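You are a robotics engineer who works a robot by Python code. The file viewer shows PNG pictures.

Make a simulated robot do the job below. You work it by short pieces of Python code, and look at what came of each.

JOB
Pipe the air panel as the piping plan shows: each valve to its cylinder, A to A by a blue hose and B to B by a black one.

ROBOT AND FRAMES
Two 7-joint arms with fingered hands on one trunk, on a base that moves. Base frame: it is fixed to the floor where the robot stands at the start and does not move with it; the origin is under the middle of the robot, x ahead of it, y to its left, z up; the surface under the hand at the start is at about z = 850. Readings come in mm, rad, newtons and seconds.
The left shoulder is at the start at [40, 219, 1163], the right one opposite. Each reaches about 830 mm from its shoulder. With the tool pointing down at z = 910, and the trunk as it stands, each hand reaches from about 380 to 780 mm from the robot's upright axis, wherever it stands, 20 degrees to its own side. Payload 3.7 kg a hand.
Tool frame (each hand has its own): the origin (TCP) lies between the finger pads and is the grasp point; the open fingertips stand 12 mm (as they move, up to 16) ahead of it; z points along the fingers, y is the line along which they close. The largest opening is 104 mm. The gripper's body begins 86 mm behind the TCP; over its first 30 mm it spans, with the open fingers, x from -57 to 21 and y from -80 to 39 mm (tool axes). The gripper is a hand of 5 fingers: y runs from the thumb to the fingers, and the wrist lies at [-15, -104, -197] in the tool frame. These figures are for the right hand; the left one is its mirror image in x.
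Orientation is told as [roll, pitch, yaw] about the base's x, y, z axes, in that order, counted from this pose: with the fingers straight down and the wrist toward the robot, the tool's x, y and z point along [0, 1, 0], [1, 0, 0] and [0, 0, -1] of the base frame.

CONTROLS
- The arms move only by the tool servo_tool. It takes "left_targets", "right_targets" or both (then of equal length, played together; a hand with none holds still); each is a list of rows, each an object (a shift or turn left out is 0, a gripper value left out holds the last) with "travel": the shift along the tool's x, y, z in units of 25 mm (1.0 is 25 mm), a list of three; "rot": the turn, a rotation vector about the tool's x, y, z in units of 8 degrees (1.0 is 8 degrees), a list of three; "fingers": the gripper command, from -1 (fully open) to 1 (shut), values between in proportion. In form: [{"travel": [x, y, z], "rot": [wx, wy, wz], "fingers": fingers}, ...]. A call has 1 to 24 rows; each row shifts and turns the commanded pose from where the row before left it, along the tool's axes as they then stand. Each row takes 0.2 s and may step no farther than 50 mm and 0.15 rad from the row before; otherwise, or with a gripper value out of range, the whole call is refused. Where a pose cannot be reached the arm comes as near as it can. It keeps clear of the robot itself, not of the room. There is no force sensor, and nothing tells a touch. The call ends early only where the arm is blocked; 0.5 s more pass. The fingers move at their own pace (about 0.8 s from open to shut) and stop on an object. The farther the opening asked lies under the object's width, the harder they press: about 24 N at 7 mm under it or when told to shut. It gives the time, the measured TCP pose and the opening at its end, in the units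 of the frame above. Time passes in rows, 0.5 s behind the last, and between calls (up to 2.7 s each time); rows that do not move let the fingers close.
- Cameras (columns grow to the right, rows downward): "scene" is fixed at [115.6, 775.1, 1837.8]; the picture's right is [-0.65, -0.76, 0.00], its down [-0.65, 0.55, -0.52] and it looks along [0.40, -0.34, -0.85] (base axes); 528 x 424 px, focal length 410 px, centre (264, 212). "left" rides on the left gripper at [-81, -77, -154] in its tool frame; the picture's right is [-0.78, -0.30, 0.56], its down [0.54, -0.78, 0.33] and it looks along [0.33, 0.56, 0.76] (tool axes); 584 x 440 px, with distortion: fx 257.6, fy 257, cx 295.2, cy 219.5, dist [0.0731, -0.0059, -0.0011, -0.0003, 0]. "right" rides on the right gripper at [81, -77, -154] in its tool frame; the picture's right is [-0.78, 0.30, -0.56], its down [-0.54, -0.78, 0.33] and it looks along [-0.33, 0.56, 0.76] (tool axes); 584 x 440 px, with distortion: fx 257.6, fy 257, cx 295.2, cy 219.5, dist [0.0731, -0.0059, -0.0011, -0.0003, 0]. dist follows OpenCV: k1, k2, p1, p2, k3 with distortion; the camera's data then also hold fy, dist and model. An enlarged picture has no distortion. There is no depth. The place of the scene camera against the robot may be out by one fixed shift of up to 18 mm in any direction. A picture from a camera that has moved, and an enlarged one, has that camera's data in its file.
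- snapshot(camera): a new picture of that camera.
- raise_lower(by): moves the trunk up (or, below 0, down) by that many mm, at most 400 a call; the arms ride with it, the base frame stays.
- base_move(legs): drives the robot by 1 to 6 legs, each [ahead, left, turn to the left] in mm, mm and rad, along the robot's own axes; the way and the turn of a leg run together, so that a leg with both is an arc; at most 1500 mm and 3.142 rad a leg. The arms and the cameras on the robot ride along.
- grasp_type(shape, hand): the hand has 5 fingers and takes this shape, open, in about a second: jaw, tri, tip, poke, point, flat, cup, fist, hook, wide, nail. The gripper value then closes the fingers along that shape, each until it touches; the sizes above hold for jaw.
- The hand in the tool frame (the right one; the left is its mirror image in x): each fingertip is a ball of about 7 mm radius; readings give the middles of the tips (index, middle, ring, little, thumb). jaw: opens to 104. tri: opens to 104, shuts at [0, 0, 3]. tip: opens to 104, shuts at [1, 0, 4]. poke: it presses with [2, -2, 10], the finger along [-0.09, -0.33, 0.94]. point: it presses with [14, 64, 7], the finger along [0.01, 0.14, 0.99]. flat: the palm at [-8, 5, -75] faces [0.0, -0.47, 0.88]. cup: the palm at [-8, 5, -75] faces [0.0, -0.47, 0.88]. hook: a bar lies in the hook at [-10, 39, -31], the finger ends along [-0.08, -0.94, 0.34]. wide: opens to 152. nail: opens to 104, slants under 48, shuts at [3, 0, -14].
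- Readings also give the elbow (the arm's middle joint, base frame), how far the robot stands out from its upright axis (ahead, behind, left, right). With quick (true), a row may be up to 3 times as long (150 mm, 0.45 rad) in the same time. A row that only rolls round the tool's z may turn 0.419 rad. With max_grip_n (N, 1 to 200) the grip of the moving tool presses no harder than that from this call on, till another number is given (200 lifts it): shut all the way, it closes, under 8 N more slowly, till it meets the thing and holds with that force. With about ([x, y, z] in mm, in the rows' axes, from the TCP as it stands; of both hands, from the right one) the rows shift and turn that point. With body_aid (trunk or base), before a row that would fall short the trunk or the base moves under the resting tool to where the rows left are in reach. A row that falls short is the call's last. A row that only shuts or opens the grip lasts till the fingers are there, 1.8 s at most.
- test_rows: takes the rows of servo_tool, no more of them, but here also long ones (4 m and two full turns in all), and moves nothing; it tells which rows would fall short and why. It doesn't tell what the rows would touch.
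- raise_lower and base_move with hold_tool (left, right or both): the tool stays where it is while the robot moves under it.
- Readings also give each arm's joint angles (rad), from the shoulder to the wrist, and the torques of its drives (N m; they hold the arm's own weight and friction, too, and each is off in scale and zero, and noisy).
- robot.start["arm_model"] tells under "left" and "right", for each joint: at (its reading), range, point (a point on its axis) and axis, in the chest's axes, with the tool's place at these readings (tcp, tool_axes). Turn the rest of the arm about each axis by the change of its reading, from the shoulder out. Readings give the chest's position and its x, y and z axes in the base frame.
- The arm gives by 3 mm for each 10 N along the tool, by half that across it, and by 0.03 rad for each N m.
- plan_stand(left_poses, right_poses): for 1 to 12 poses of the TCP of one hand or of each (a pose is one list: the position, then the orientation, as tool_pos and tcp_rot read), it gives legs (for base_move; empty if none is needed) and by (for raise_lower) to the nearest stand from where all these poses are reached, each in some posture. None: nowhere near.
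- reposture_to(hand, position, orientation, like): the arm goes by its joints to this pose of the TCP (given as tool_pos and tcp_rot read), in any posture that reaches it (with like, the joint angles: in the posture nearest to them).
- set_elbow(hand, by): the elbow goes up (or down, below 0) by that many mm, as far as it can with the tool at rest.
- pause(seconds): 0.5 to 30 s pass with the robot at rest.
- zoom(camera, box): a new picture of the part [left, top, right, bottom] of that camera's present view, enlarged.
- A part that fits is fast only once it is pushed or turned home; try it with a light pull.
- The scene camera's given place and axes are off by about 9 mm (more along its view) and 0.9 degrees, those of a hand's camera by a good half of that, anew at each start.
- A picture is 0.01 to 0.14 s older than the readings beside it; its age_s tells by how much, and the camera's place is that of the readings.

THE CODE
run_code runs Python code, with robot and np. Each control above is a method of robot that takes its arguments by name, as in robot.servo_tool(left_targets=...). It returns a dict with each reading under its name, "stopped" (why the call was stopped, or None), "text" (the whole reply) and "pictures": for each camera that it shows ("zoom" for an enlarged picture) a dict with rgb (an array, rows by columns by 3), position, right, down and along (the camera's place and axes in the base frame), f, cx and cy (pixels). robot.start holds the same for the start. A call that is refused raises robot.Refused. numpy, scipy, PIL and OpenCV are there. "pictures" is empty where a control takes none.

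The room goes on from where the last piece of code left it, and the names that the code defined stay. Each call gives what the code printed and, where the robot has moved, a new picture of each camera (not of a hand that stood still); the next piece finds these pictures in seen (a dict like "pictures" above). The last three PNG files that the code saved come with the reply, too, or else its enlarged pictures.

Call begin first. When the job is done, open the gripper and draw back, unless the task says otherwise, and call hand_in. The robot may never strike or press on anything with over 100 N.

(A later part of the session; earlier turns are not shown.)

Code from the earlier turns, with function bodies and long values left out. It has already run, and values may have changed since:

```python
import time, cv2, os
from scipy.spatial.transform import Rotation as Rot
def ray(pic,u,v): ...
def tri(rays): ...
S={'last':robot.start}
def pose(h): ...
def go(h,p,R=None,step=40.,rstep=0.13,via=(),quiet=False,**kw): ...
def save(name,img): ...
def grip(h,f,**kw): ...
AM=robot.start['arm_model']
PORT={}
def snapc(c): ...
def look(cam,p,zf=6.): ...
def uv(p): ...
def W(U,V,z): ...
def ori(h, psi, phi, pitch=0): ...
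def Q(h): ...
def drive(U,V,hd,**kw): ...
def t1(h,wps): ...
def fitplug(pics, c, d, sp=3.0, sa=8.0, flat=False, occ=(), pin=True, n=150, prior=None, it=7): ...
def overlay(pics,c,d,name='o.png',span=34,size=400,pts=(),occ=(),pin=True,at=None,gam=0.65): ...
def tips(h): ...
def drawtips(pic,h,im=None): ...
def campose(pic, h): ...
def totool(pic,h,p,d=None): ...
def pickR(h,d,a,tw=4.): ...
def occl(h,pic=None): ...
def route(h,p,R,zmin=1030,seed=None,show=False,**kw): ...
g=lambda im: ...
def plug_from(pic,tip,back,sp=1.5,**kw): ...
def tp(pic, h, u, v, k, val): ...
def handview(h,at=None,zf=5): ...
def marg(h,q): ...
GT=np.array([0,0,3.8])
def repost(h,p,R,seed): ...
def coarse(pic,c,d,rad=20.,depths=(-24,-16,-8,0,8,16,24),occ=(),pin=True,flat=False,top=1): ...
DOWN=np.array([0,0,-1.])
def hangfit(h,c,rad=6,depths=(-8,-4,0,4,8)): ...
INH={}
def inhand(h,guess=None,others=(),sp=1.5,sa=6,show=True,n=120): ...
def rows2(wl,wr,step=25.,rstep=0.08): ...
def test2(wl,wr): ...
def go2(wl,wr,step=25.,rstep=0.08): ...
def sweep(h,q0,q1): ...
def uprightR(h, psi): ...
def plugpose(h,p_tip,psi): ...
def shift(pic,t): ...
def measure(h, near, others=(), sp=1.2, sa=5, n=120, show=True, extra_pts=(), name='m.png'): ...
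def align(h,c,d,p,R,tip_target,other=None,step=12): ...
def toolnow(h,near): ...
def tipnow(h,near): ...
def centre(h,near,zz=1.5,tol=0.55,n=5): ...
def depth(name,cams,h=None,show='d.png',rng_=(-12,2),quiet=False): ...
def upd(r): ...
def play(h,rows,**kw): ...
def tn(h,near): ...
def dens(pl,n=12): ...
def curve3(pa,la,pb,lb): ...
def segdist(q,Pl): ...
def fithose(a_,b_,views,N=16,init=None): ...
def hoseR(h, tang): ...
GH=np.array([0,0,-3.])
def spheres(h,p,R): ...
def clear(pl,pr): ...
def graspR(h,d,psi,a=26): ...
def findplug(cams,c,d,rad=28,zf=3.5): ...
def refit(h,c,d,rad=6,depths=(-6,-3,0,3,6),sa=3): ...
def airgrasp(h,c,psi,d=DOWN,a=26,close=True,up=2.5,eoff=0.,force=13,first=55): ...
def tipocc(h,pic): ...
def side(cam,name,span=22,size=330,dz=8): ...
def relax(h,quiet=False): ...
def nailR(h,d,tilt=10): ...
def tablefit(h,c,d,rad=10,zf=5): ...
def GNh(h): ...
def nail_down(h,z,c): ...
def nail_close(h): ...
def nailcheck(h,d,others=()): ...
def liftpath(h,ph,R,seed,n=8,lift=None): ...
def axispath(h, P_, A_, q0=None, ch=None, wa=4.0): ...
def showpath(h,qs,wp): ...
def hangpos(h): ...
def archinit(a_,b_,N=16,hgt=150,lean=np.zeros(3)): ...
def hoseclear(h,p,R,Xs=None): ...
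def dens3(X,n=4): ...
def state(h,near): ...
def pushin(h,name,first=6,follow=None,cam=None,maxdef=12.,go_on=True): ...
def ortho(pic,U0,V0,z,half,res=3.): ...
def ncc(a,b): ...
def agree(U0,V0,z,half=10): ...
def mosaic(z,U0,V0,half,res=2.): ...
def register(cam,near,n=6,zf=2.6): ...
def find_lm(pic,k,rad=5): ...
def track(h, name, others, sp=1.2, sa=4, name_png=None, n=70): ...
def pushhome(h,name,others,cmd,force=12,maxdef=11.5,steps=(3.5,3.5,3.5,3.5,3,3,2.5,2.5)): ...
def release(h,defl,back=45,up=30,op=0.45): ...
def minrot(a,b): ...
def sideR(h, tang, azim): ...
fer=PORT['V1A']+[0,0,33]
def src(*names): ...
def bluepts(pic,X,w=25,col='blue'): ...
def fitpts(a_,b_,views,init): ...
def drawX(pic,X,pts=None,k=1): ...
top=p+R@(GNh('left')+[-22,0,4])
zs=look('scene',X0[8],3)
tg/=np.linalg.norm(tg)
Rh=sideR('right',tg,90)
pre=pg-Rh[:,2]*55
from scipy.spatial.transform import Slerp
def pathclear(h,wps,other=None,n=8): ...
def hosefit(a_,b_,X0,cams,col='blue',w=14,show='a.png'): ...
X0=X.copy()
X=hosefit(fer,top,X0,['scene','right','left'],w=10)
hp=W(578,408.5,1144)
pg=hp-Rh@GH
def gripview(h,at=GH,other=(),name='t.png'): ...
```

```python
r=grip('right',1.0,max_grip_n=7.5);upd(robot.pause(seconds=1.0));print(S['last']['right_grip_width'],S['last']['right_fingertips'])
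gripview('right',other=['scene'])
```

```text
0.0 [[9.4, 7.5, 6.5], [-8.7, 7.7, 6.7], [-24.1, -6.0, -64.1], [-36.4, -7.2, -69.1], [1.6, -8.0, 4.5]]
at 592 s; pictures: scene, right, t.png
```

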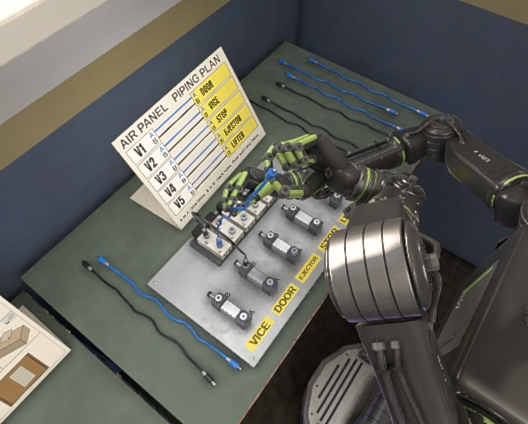

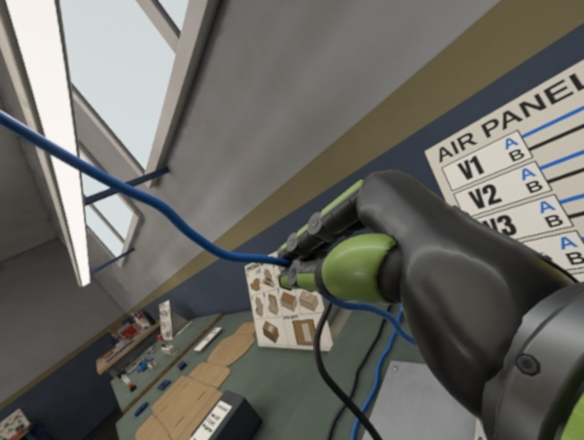

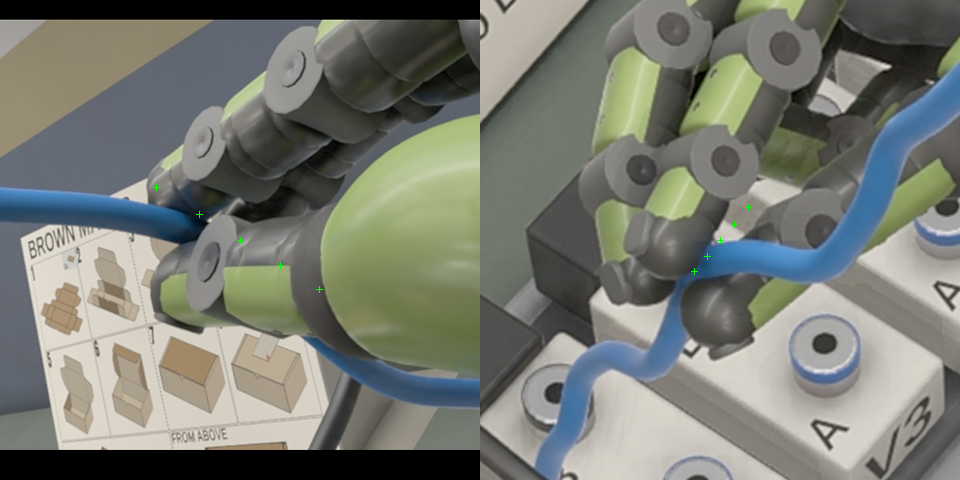

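```python
p,R=pose('left');print('left axes',uv(R[:,0]),uv(R[:,1]),uv(R[:,2]))
pR,RR=pose('right');print('right axes',uv(RR[:,0]),uv(RR[:,1]),uv(RR[:,2]))
hp=pR+RR@[0,0,3]
for ang in (15,25,35,45):
  for yaw in (0,-20,-40):
    dR=Rot.from_rotvec(W(0,-1,0)*np.radians(ang)).as_matrix()
    p1=hp+dR@(p-hp)*(1-0.0012*ang);R1=dR@R
    Ry=Rot.from_rotvec(-R1[:,0]*np.radians(yaw)).as_matrix();R1=Ry@R1
    print(ang,yaw,uv(p1).round(),uv(R1[:,2]),clear((p1,R1),(pR,RR))[0],t1('left',[(p1,R1)])[:150])
```

```text
left axes [-0.35  0.03  0.94] [ 0.8  -0.51  0.32] [0.49 0.86 0.16]
right axes [-0.39  0.    0.92] [0.92 0.   0.39] [-0.  1. -0.]
15 0 [ 449.  419. 1303.] [0.43 0.86 0.28] 70 left hand would fall short: row 1 (row 1: the arm would meet the robot's body; short by 34.0 mm and 0.175 rad; another posture of the arm reaches the 
15 -20 [ 449.  419. 1303.] [0.17 0.98 0.09] 10 left hand would fall short: row 1 (row 1: the arm would meet the robot's body; short by 40.0 mm and 0.314 rad; another posture of the arm reaches the 
15 -40 [ 449.  419. 1303.] [-0.11  0.99 -0.11] -39 left hand would fall short: row 1 (row 1: the arm would meet the robot's body; short by 43.0 mm and 0.593 rad; no clear posture reaches the last pose 
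25 0 [ 425.  419. 1277.] [0.38 0.86 0.35] 67 left hand would fall short: row 1 (row 1: the arm would meet the robot's body; short by 69.0 mm and 0.349 rad; another posture of the arm reaches the 
25 -20 [ 425.  419. 1277.] [0.15 0.98 0.12] 24 left hand would fall short: row 1 (row 1: the arm would meet the robot's body; short by 74.0 mm and 0.454 rad; another posture of the arm reaches the 
25 -40 [ 425.  419. 1277.] [-0.09  0.99 -0.13] -33 left hand would fall short: row 1 (row 1: the arm would meet the robot's body; short by 76.0 mm and 0.698 rad; no clear posture reaches the last pose 
35 0 [ 406.  418. 1247.] [0.31 0.86 0.41] 59 left hand would fall short: row 1 (row 1: the arm would meet the robot's body; short by 104.0 mm and 0.524 rad; another posture of the arm reaches the
35 -20 [ 406.  418. 1247.] [0.13 0.98 0.14] 10 left hand would fall short: row 1 (row 1: the arm would meet the robot's body; short by 106.0 mm and 0.593 rad; another posture of the arm reaches the
35 -40 [ 406.  418. 1247.] [-0.07  0.99 -0.15] -15 left hand would fall short: row 1 (row 1: the arm would meet the robot's body; short by 109.0 mm and 0.803 rad; no clear posture reaches the last pose
45 0 [ 393.  418. 1215.] [0.23 0.86 0.46] 55 left hand would fall short: row 1 (row 1: the arm would meet the robot's body; short by 137.0 mm and 0.681 rad; another posture of the arm reaches the
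45 -20 [ 393.  418. 1215.] [0.1  0.98 0.16] 0 left hand would fall short: row 1 (row 1: the arm would meet the robot's body; short by 138.0 mm and 0.75 rad; another posture of the arm reaches the 
45 -40 [ 393.  418. 1215.] [-0.04  0.99 -0.15] -24 left hand would fall short: row 1 (row 1: the arm would meet the robot's body; short by 140.0 mm and 0.908 rad; no clear posture reaches the last pose
at 592 s; pictures: scene
```

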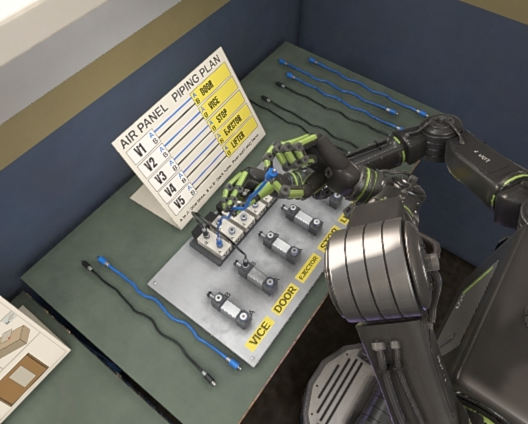

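```python
p,R=pose('left')
up=(p+R[:,0]*55+W(10,-10,0),R);print(t1('left',[up]))
grip('left',0.45,max_grip_n=6);upd(robot.pause(seconds=0.6))
a1=g(snapc('left')['rgb']);a2=g(snapc('right')['rgb'])
save('a.png',np.hstack([a1,a2]))
```

```text
every row is in reach
at 594 s; pictures: scene, left, a.png
```

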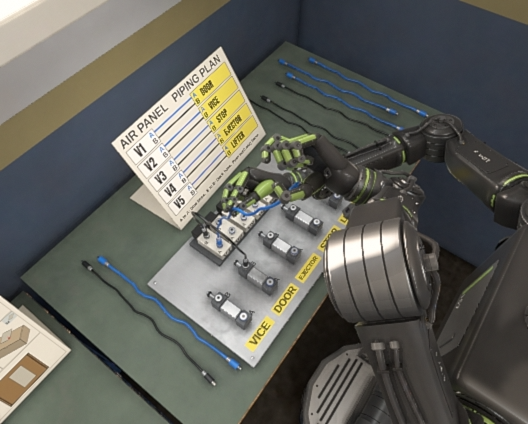

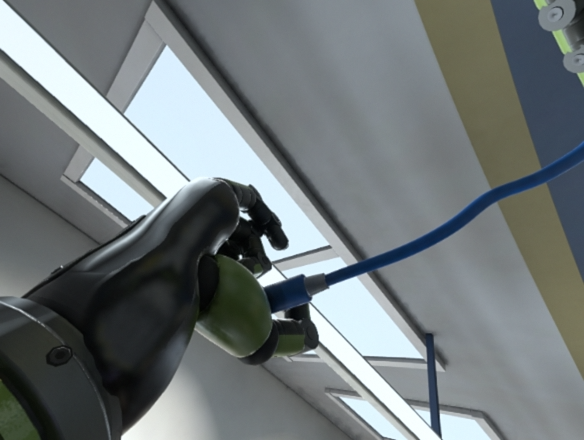

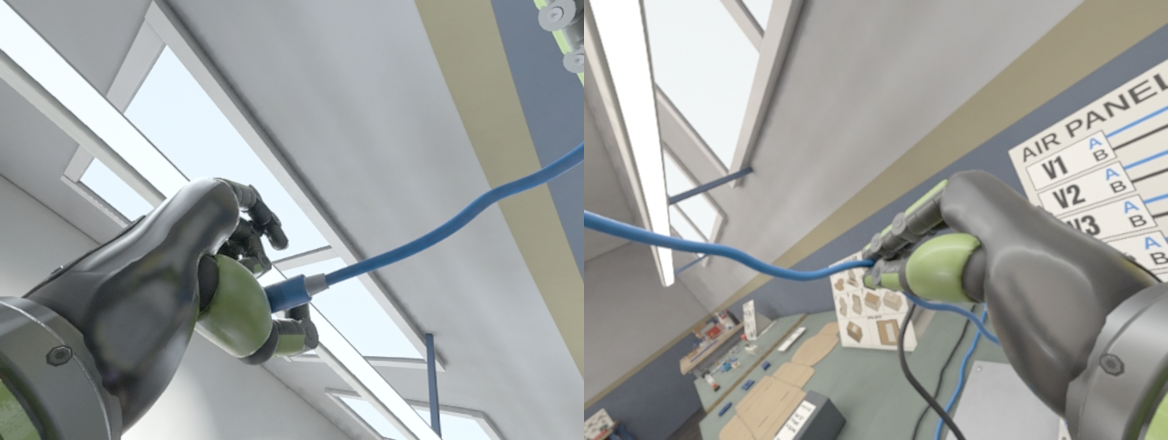

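```python
go('left',*up,step=12);upd(robot.pause(seconds=1.5))
a1=g(snapc('left')['rgb']);a2=g(snapc('right')['rgb'])
save('a.png',np.hstack([a1,a2]))
z=look('scene',W(500,420,1100),2);save('b.png',g(z['rgb']))
```

```text
left at [ 375.5  510.4 1386.7] err [-0.05  0.49 -0.75] [0. 0. 0.] w 30.1
at 598 s; pictures: scene, left, a.png, b.png
```

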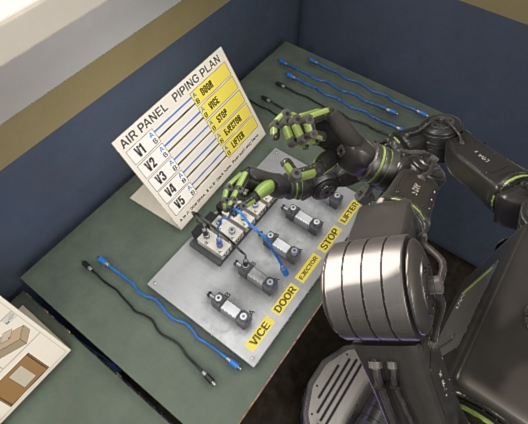

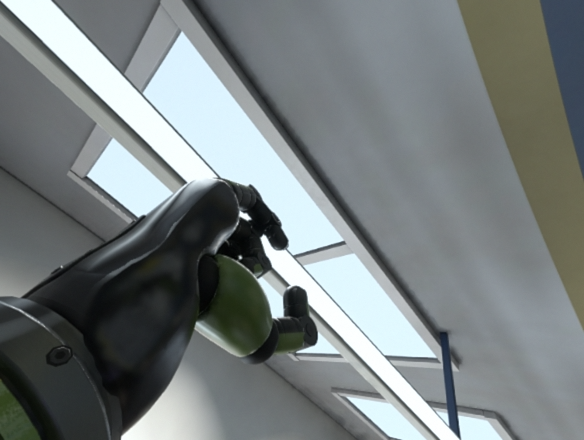

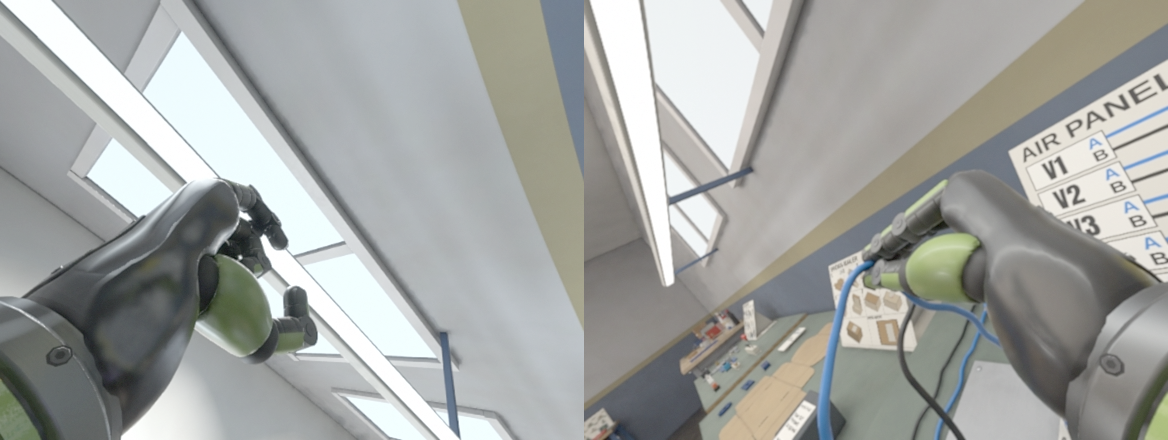

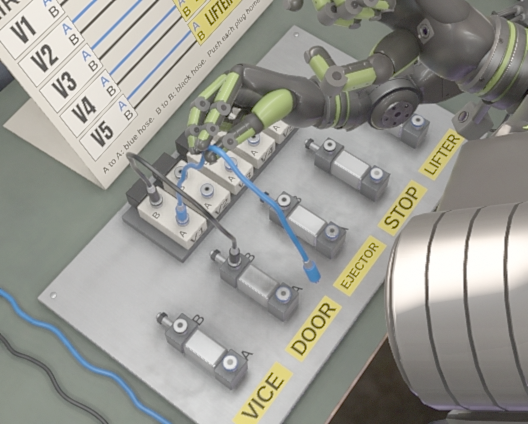

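```python
o,r_=ray(z,312,272)
for Vv in (390,400,410,420,430):
    t=(Vv-uv(o)[1])/uv(r_)[1];print(uv(o+r_*t).round())
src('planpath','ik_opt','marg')
Rg=graspR('left',DOWN,10,46);pg=W(440,490,1075)
wps=[(W(540,520,1330),ori('left',-25,-40)),(W(520,560,1220),ori('left',-5,5)),(pg,Rg)]
print(t1('left',wps),pathclear('left',wps))
```

```text
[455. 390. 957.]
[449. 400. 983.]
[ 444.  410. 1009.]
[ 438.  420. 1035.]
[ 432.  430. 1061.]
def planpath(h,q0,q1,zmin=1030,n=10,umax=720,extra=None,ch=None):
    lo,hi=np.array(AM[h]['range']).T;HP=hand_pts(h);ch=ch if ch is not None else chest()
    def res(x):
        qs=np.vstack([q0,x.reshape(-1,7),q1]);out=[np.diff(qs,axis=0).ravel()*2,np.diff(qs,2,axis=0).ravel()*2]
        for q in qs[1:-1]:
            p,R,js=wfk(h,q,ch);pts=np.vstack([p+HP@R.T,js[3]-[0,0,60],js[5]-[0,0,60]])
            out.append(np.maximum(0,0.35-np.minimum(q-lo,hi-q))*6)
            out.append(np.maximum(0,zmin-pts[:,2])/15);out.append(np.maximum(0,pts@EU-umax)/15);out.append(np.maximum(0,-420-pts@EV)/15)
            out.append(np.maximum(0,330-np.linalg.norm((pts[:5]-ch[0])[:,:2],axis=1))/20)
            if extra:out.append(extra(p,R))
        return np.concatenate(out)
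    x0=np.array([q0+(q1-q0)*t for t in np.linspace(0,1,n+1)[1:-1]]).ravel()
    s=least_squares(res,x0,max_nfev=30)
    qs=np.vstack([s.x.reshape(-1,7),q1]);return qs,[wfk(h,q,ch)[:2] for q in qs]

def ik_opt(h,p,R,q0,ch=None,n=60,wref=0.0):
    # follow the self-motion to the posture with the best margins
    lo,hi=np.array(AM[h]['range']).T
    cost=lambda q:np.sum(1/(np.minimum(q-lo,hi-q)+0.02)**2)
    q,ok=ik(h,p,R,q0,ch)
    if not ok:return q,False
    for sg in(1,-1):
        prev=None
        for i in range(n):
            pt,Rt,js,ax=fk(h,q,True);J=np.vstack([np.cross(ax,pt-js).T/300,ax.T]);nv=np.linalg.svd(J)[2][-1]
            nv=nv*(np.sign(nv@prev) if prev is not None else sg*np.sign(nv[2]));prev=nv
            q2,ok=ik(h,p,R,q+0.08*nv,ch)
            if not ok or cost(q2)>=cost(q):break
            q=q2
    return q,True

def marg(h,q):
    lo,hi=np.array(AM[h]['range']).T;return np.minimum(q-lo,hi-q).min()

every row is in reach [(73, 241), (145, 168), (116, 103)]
at 599 s; pictures: scene
```

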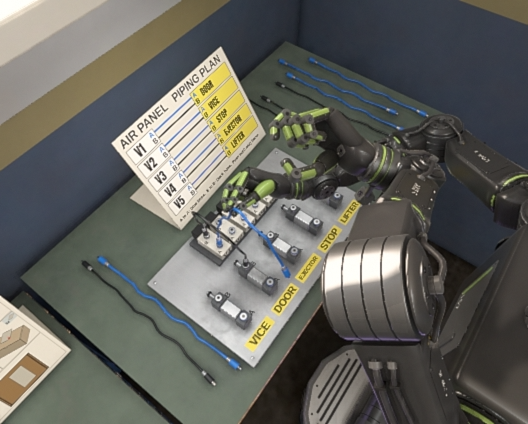

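```python
upd(robot.grasp_type(shape='tri',hand='left'));grip('left',0.25)
go('left',*wps[-1],via=wps[:-1],step=35,rstep=0.13);relax('left')
upd(robot.pause(seconds=1))
z=look('left',W(440,415,1020),2.5);zs=look('scene',W(440,415,1020),4);save('a.png',np.hstack([g(z['rgb']),cv2.resize(g(zs['rgb']),(548,440))]))
```

```text
left at [ 317.5  580.2 1077. ] err [-2.77 -1.72 -2.  ] [ 0.23 -0.09  0.11] w 39.6
left relax [ 1.52  1.25 -1.63  2.47  0.71 -0.8   2.03] -> [ 0.79  1.14 -0.8   2.47  0.82 -1.01  1.74] aim [ 0.72  1.13 -0.74  2.46  0.83 -1.01  1.71] dz -94
Traceback (most recent call last):
  File "code154", line 4, in <module>
    z=look('left',W(440,415,1020),2.5);zs=look('scene',W(440,415,1020),4);save('a.png',np.hstack([g(z['rgb']),cv2.resize(g(zs['rgb']),(548,440))]))
                                                                                       ~~~~~~~~~^^^^^^^^^^^^^^^^^^^^^^^^^^^^^^^^^^^^^^^^^^^^^^^^^^
ValueError: all the input array dimensions except for the concatenation axis must match exactly, but along dimension 0, the array at index 0 has size 443 and the array at index 1 has size 440
at 610 s; pictures: scene, left, 1644_zoom.png, 1646_zoom.png
```

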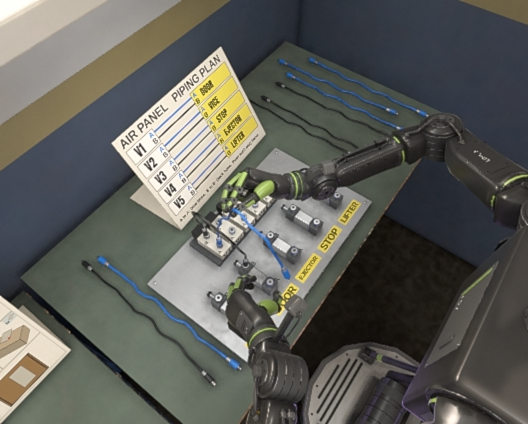

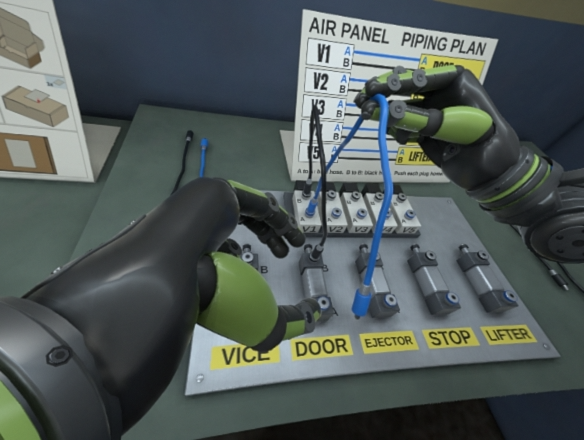

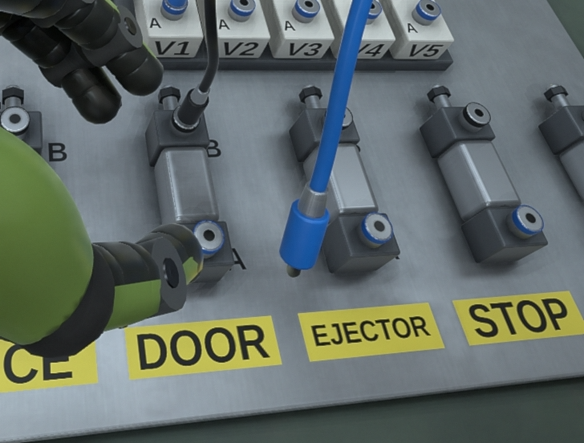

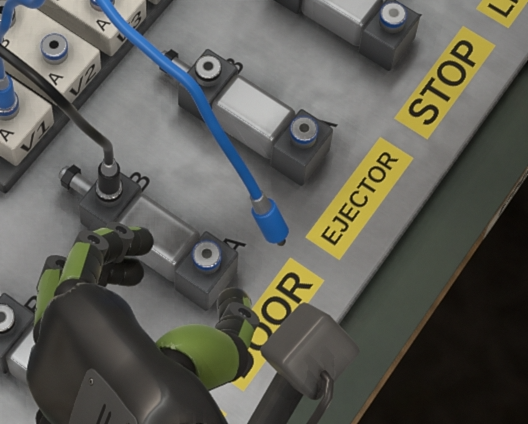

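```python
def hs(ims,H=440):return np.hstack([cv2.resize(i,(int(i.shape[1]*H/i.shape[0]),H)) for i in ims])
zs=look('scene',W(440,415,1020),4)
c,e=tri([ray(z,304,238),ray(zs,270,222)]);c2,e2=tri([ray(z,318,192),ray(zs,259,199)]);d=(c-c2)/np.linalg.norm(c-c2);print(uv(c),e,uv(d))
pics=[look(cam,c,6) for cam in('left','scene')];c,d,s=fitplug(pics,c,d,sp=2,sa=10);print(uv(c),uv(d),s);overlay(pics,c,d,name='f.png')
```

```text
[ 431.67  421.72 1033.48] [1.2580740462078914, 1.2580740462080797] [-0.34 -0.05 -0.94]
[ 432.38  422.97 1036.71] [-0.45 -0.01 -0.89] [0.2, 0.44]
at 610 s; pictures: f.png
```

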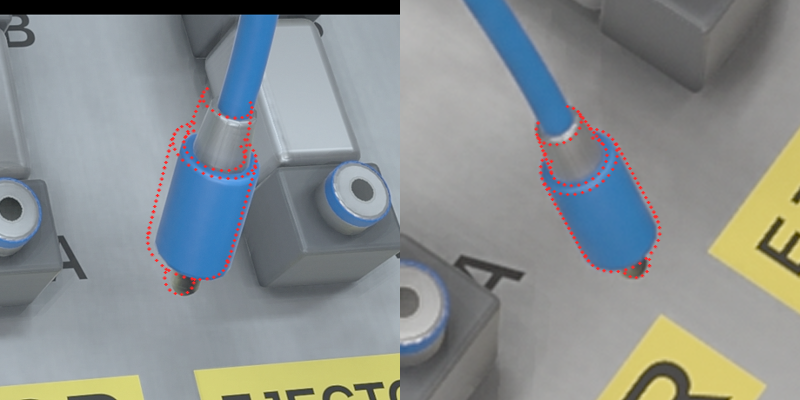

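```python
drive(-12,379,0,hold_tool='both')
print(Q('left'),Q('right'),uv(pose('left')[0]),uv(pose('right')[0]))
pR,RR=pose('right');dR=Rot.from_rotvec(W(0,-1,0)*np.radians(22)).as_matrix();w=(W(580,409,1133),dR@RR)
print(t1('right',[w]),hoseclear('right',*w))
go('right',*w,step=8,rstep=0.04);upd(robot.pause(seconds=1.5))
z=look('left',W(460,415,1000),2.5);zs=look('scene',W(460,415,1000),4);save('a.png',hs([g(z['rgb']),g(zs['rgb'])]))
```

```text
base [ -9.39 377.71] 0.2 None
[ 0.84  1.05 -0.82  2.31  0.87 -1.    1.63] [ 1.3   0.58 -1.61  1.47  1.24  0.45  1.36] [ 444.03  491.53 1077.8 ] [ 577.14  413.73 1143.4 ]
every row is in reach [ 41  67  56  97  85  51  72 101 130 159 195 188]
right at [ 472.4  528.7 1132.9] err [-2.73  3.36  0.1 ] [-0.12 -0.26 -0.04] w 0.0
at 616 s; pictures: scene, right, a.png
```

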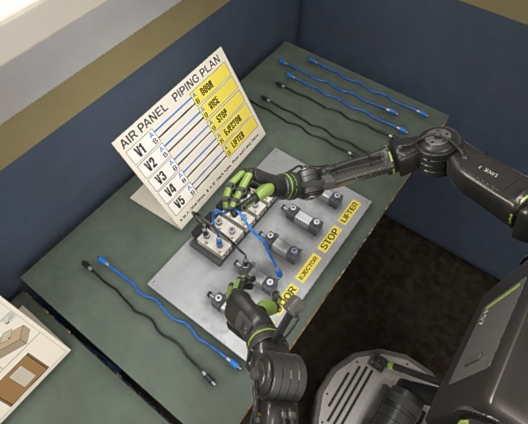

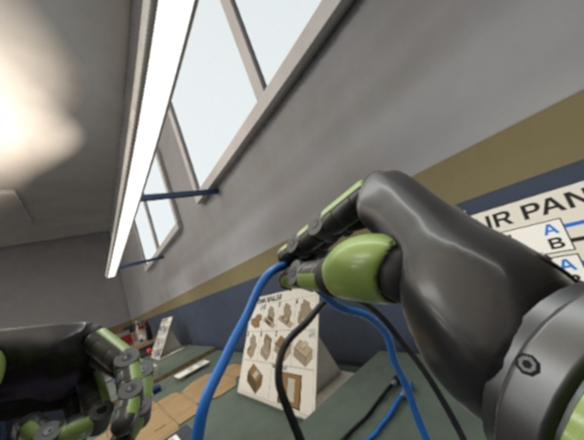

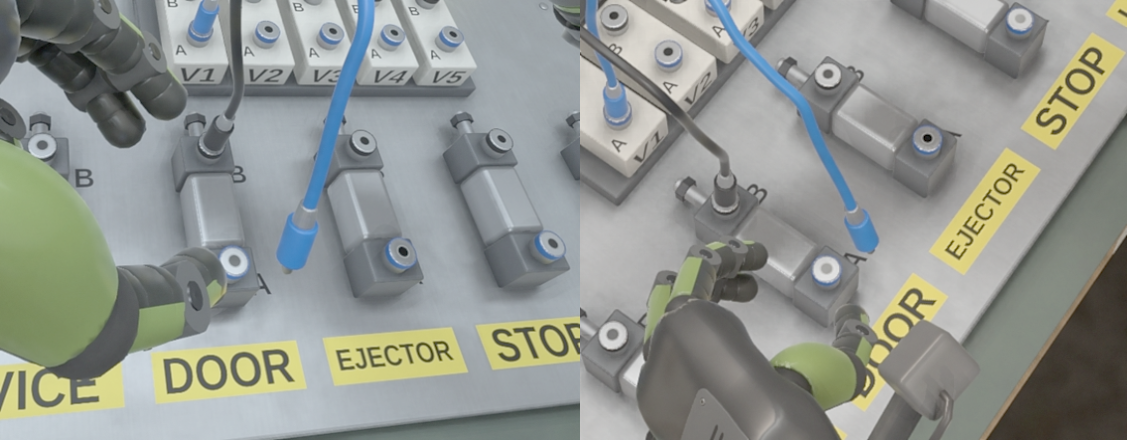

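```python
c,e=tri([ray(z,300*z['rgb'].shape[0]/440,240*z['rgb'].shape[0]/440),ray(zs,(863-580)*424/440,234*424/440)]);print(uv(c),e)
c,d=findplug(['left','scene'],c,W(-0.3,0,-0.95)/np.hypot(.3,.95),rad=8)
for psi in (10,25,40):
    Rg=graspR('left',d,psi,46);Ri=graspR('left',DOWN,psi,34);pi_=PORT['doorA']+[0,0,20]-Ri@GT
    wps=[(c+W(0,45,0)-Rg@GT,Rg),(c-Rg@GT,Rg),(pi_,Ri)]
    print(psi,t1('left',wps),pathclear('left',wps))
```

```text
[ 449.31  421.49 1011.73] [1.4123870165615713, 1.41238701656153]
[457.12 411.69 989.64] [-0.35  0.03 -0.94] [0.37, 0.28] [0.8 0.8]
10 every row is in reach [(128, 67), (95, 37), (95, 33)]
25 every row is in reach [(130, 74), (102, 51), (102, 45)]
40 every row is in reach [(127, 79), (107, 63), (90, 52)]
at 616 s; pictures: scene, f.png
```

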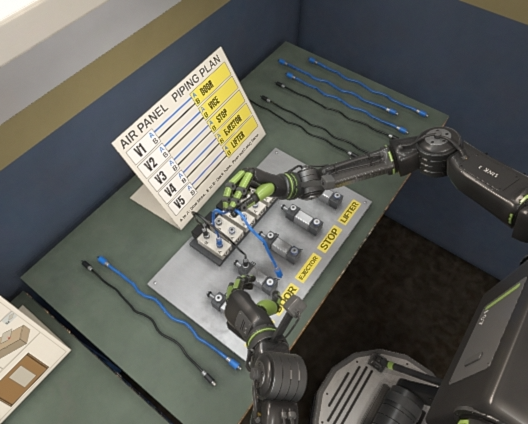

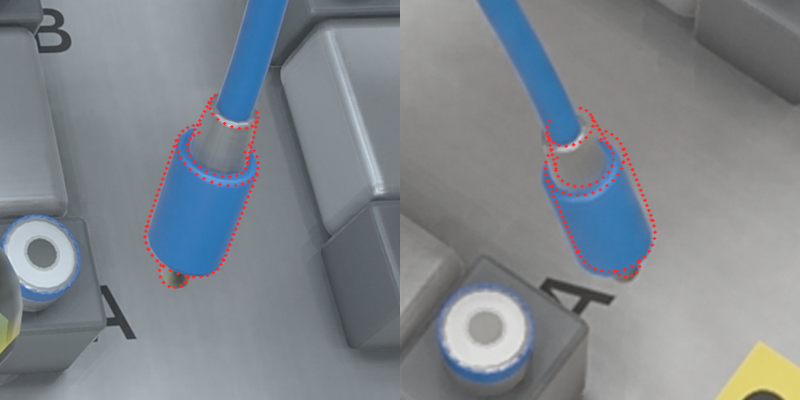

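```python
upd(robot.pause(seconds=2))
z,c1,d1,s=refit('left',c,d,8,(-30,-24,-18,-12,-6,0,6,12,18),sa=6);print(uv(c1),uv(d1),s)
z,c1,d1,s=refit('left',c1,d1,3,(-4,-2,0,2,4),sa=5);print(uv(c1),uv(d1),s)
overlay([z,look('scene',c1,6)],c1,d1,name='f.png')
```

```text
[460.94 406.62 979.77] [-0.41  0.05 -0.91] [0.4]
[461.07 406.48 979.53] [-0.41  0.05 -0.91] [0.4]
at 618 s; pictures: scene, f.png
```

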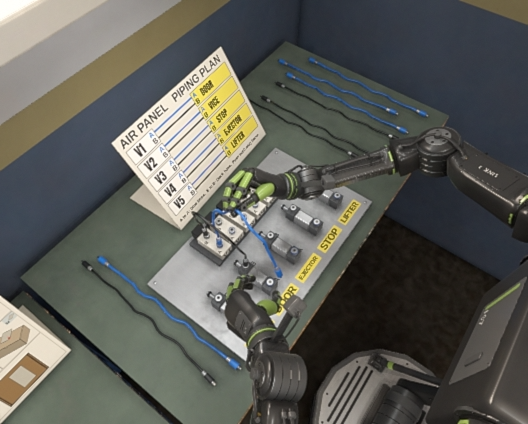

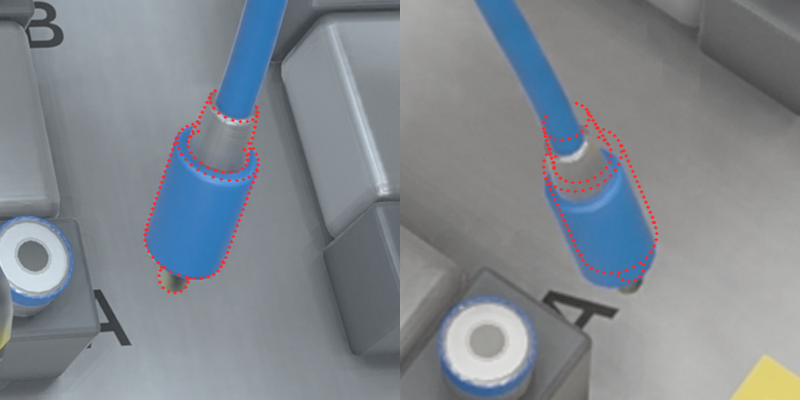

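```python
c=(c1+c)/2;d=d1
res=airgrasp('left',c,35,d,a=46,eoff=-0.3,up=1.5,force=9,first=50,close=False)
print(Q('left'))
```

```text
left at [ 316.7  539.2 1000.1] err [0.12 0.46 1.49] [ 0.03 -0.23  0.09] w 39.6
[458.13 408.74 984.68] [-0.38  0.03 -0.92] [0.49]
[458.33 409.19 985.15] [-0.38  0.03 -0.93] [0.51]
off e,y,d [ 1. -0.  2.] [0.5]
off e,y,d [ 0.3 -0.2  1.2] [0.5]
[ 0.98  0.5  -1.06  2.06  0.66 -1.71  2.11]
at 623 s; pictures: scene, left, o.png
```

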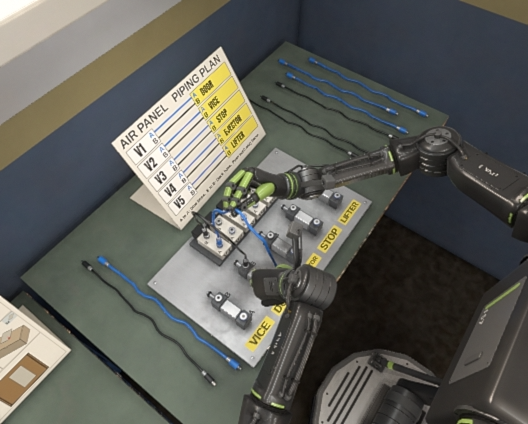

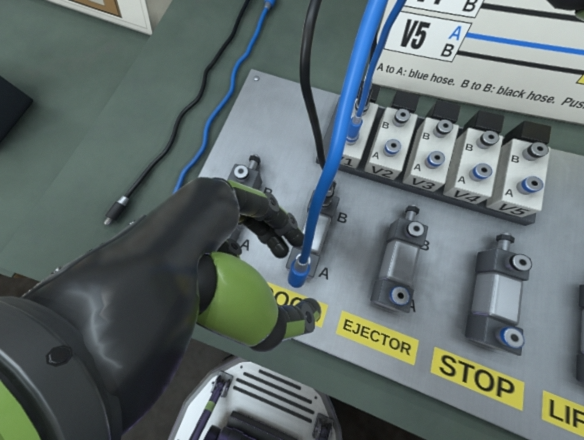

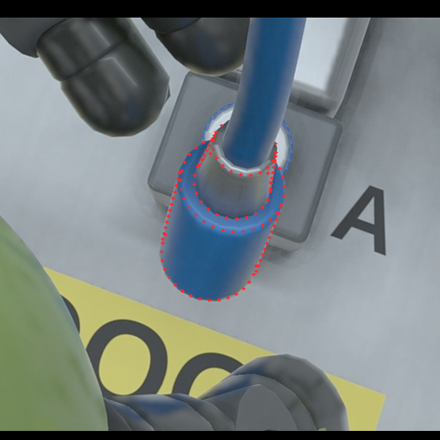

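```python
def closeon(h,c,d,force=9):
    z,c,d,s=refit(h,c,d,4,(-3,0,3));INH[h]=totool(z,h,c,d);print('before',*INH[h],s)
    grip(h,1.0,max_grip_n=7.5);upd(robot.pause(seconds=1.5));grip(h,1.0,max_grip_n=force);print(S['last'][h+'_fingertips'])
    return inhand(h,sp=2,sa=7)
z,c,d=closeon('left',W(458.3,409.2,985.2),W(-0.38,0.03,-0.925))
```

```text
before [ 0.94 -0.64  5.2 ] [0.69 0.   0.73] [0.5]
[[-9.3, 7.9, 4.5], [8.7, 7.4, 4.3], [25.2, -4.9, -64.9], [36.9, -6.2, -70.2], [-0.8, -12.9, 2.1]]
left in hand [-0.31 -1.21  3.36] [ 0.58 -0.02  0.81] a=35.5 [0.49] w 5.9
at 627 s; pictures: scene, left, ih_left.png
```

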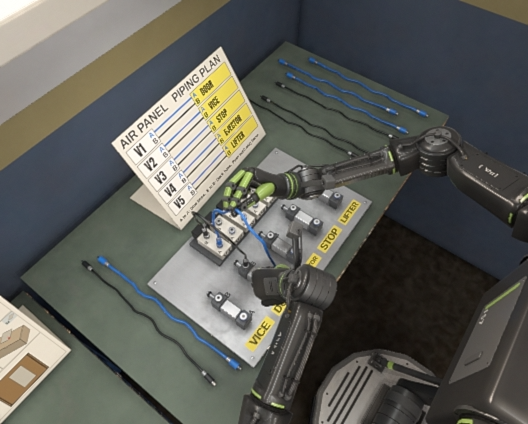

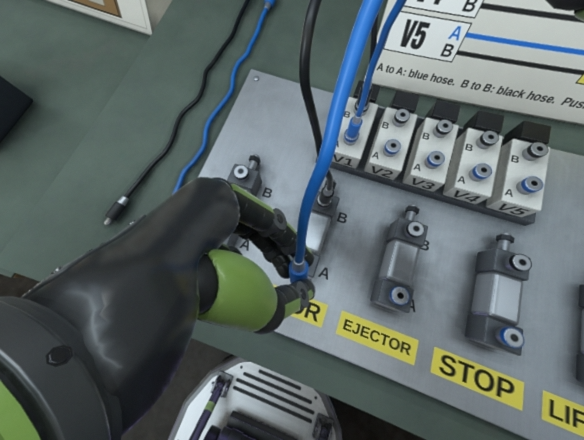

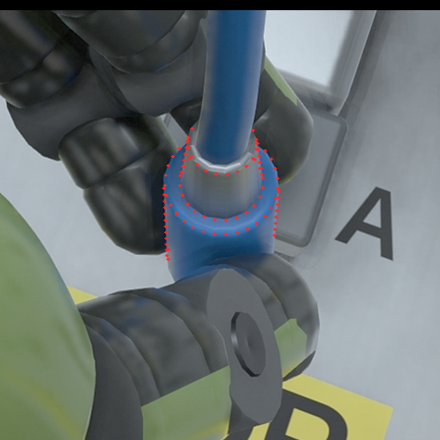

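```python
pl_,Rl_=plugpose('left',PORT['doorA']+[0,0,9],38)
pR,RR=pose('right');dR=Rot.from_rotvec(W(0,-1,0)*np.radians(18)).as_matrix();w=(W(574,406,1100),dR@RR)
print(test2([(pl_,Rl_)],[w]),hoseclear('right',*w),hoseclear('left',pl_,Rl_),clear((pl_,Rl_),w))
go2([(pl_,Rl_)],[w],step=8,rstep=0.04)
z,c,d=inhand('left')
```

```text
every row is in reach [ 23  54  53  89  83  45  66  99 122 149 181 175] [ 56  50  64  56  77  92 106  99 138 175 144 160] (103, (np.int64(3), np.int64(5)))
left [478. 415. 935.] err [0.5 0.3 0.1] [-0.3  0.5  0.1] w 6.6 [ 0.87  0.51 -1.32  2.06  0.1  -1.58  2.21]
right [ 574.  407. 1099.] err [ 0.  -1.2  1.1] [0.2 0.  0.3] w 0.0 [ 1.19  0.38 -1.64  0.99  0.82  1.09  1.18]
left in hand [ 0.22 -1.63  3.58] [ 0.58 -0.14  0.8 ] a=35.9 [0.48] w 6.6
at 629 s; pictures: scene, right, left, ih_left.png
```

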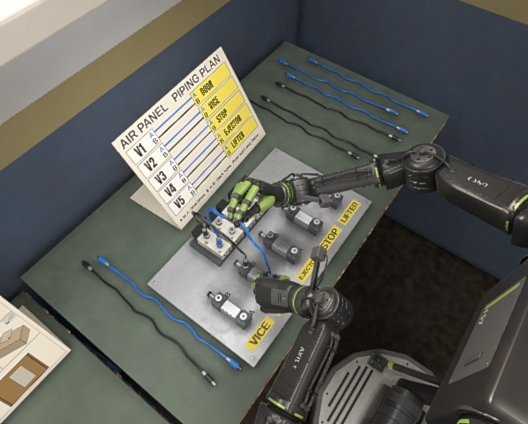

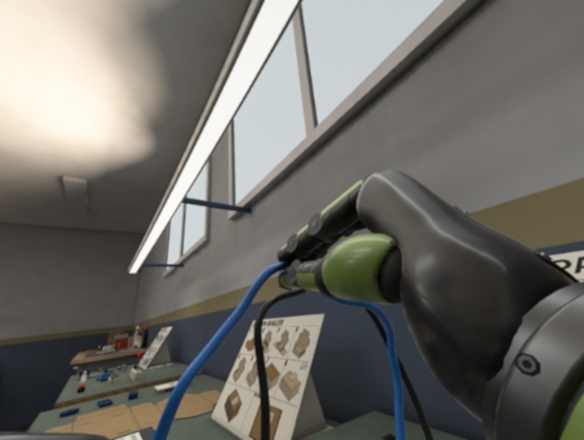

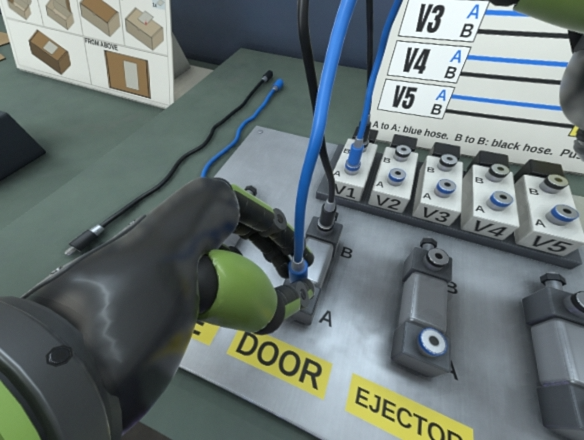

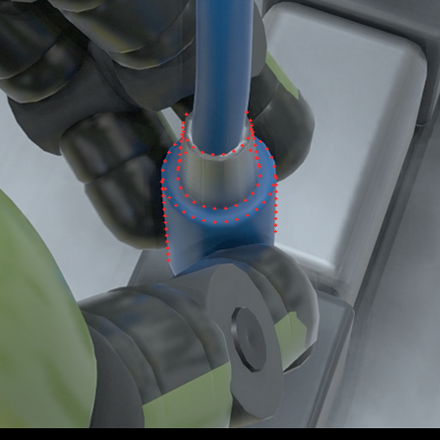

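```python
print(np.array(AM['left']['range']).round(2).tolist())
def camat(h,p,R,X):
    sg=1 if h=='right' else -1;o=p+R@np.array([81*sg,-77,-154]);v=R.T@(X-o)
    rt=np.array([-0.78,0.30*sg,-0.56*sg]);dn=np.array([-0.54*sg,-0.78,0.33]);al=np.array([-0.33*sg,0.56,0.76])
    return np.array([295+257*(v@rt)/(v@al),220+257*(v@dn)/(v@al)]).round(),uv(o).round(),round(np.linalg.norm(v))
grip('right',0.4,max_grip_n=8)
pR,RR=pose('right');w1=(pR-RR[:,2]*50,RR)
for w2 in [(W(520,300,985),ori('right',20,55)),(W(530,310,985),ori('right',35,60)),(W(540,320,990),ori('right',10,65))]:
    print(camat('right',*w2,PORT['doorA']),t1('right',[w1,w2]),pathclear('right',[w1,w2]),spheres('right',*w2)[0][:,2].min().round())
go('right',*w1,step=15)
z,c,d=inhand('left')
```

```text
[[-1.15, 2.97], [-0.4, 2.57], [-2.57, 2.57], [0.03, 2.51], [-2.86, 2.86], [-2.01, 2.01], [-3.0, 3.0]]
(array([224., 291.]), array([ 475.,  199., 1140.]), 319) every row is in reach [(102, 22), (100, 70)] 985.0
(array([243., 283.]), array([ 520.,  190., 1132.]), 322) every row is in reach [(102, 22), (96, 70)] 985.0
(array([241., 343.]), array([ 482.,  203., 1128.]), 308) every row is in reach [(102, 22), (94, 70)] 986.0
right at [ 475.7  480.3 1099.9] err [ 0.43 -1.05 -0.29] [ 0.   -0.12  0.06] w 30.5
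left in hand [ 0.63 -1.25  3.74] [ 0.56 -0.08  0.82] a=34.4 [0.47] w 6.0
at 632 s; pictures: scene, right, ih_left.png
```

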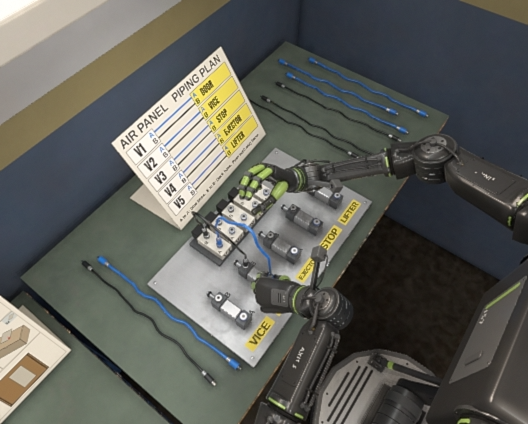

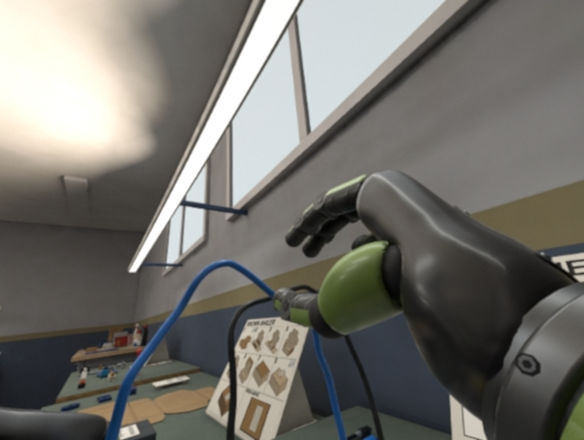

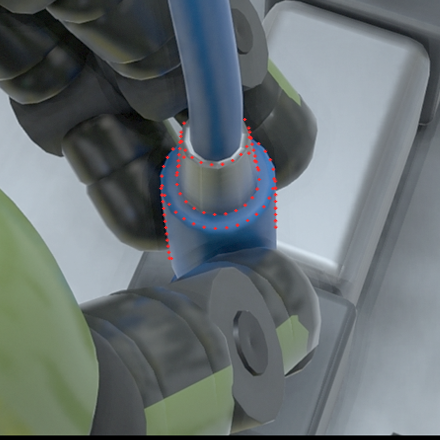

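```python
w2=(W(540,315,1000),ori('right',30,72))
print(camat('right',*w2,PORT['doorA']),t1('right',[w2]),pathclear('right',[w2]))
go('right',*w2,step=25)
near=PORT['doorA']
c,d,p,R=measure('left',near,['right'])
```

```text
(array([266., 315.]), array([ 534.,  171., 1125.]), 332) every row is in reach [(102, 69)]
right at [ 452.   430.5 1000.8] err [ 0.5   0.86 -0.8 ] [-0.25  0.24  0.06] w 30.5
 reg left [ 0.26  1.39 -0.22] ['pdoorA', 'ldoor1', 'pdoorB', 'ejA', 'lej0', 'ejB'] res 2.0
 reg right [ 0.21 -0.44 -0.53] ['doorA', 'pdoorA', 'ldoor0', 'ldoor1', 'pviceA', 'ejA'] res 1.6
left in hand [-0.07 -2.12  1.76] [ 0.52 -0.03  0.86] [0.46, 0.46] w 6.2 | tip-port [-0.12 -0.51  9.72] tilt [ 2.9 -3.5]
at 635 s; pictures: scene, right, m.png
```

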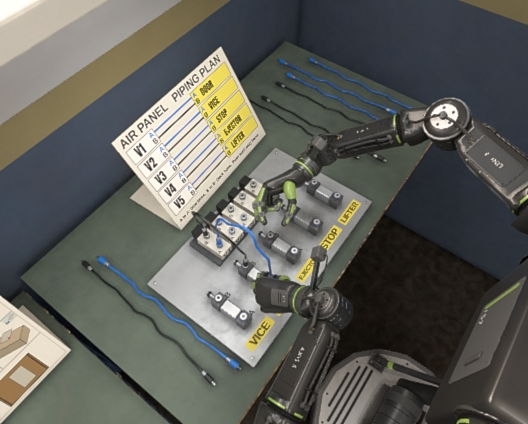

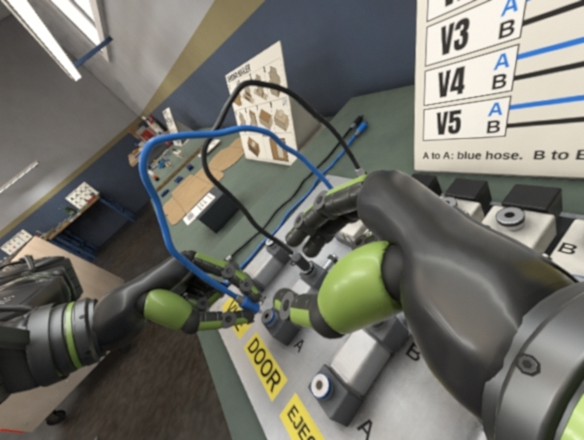

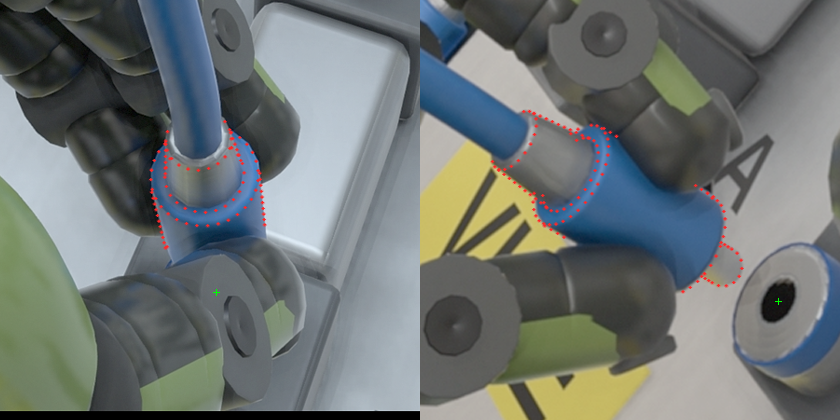

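```python
align('left',c,d,p,R,near+[0,0,3])
c,d,p,R=measure('left',near,['right'])
t,cmd=pushin('left','doorA',go_on=False)
save('t.png',side('right','doorA'))
```

```text
reg left [-0.12  1.66 -0.16] ['pdoorA', 'ldoor1', 'pdoorB', 'ejA'] res 1.0
 reg right [ 0.39 -0.67 -0.24] ['pdoorA', 'ldoor0', 'ldoor1', 'ejA'] res 1.2
left in hand [-0.23 -1.9   1.71] [ 0.51 -0.03  0.86] [0.48, 0.42] w 6.2 | tip-port [ 0.27 -0.82  2.55] tilt [ 0.2 -1. ]
 centred [-0.22  0.22  1.7 ] 1
cmd -4.3 [ 0.2   0.57 -2.9 ] [11.05, 1.62, 4.03, 2.52] 6.5
first step: not clearly in
at 637 s; pictures: scene, left, m.png, _s.png, t.png
```

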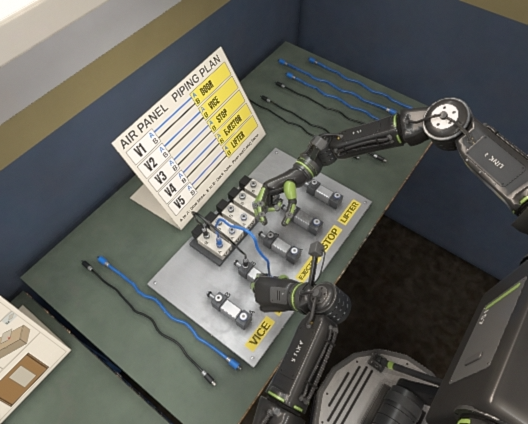

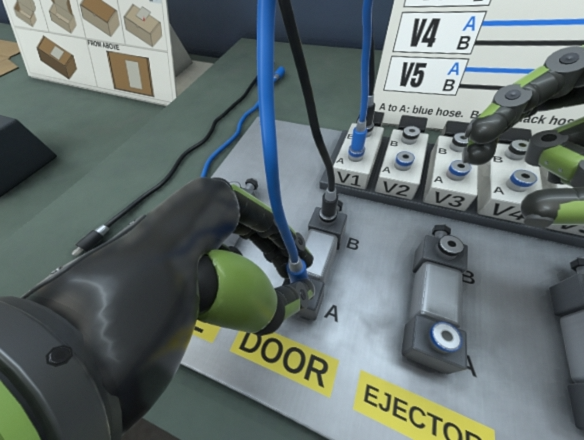

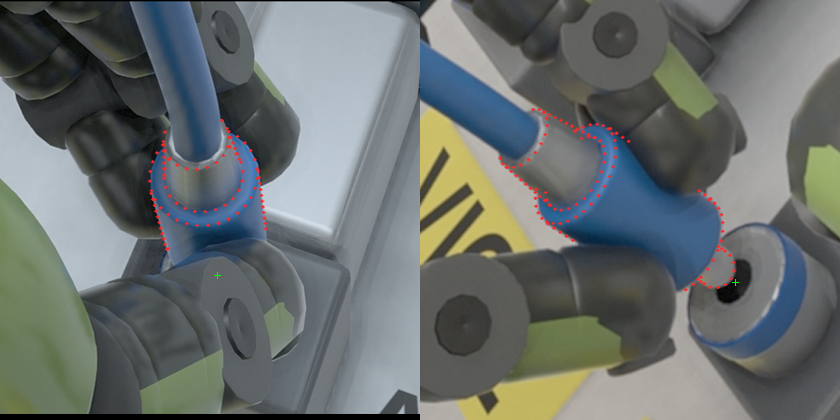

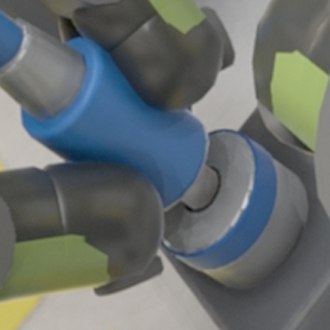

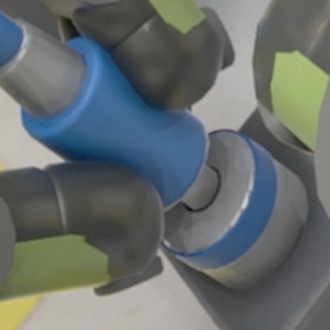

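```python
c,d=pushhome('left','doorA',['right'],cmd)
save('t.png',side('right','doorA'))
```

```text
cmd -7.8 hand -3.7 depth 3.8 tilt [-1.9 -3.3] a 30 [0.49, 0.39] 6.7 [9.66, 1.28]
cmd -11.3 hand -5.5 depth 4.8 tilt [-1.8 -1.6] a 31 [0.48, 0.4] 6.9 [8.36, 0.12]
cmd -14.8 hand -6.1 depth 5.2 tilt [-1.3 -2.8] a 30 [0.49, 0.4] 7.4 [5.55, -0.17]
cmd -18.3 hand -6.9 depth 5.5 tilt [-1.8 -3.7] a 30 [0.5, 0.39] 7.6 [4.1, 0.15]
cmd -21.3 hand -7.9 depth 5.6 tilt [-3.9 -2.3] a 32 [0.5, 0.41] 7.8 [2.53, -1.1]
at 641 s; pictures: scene, left, m.png, _s.png, t.png
```

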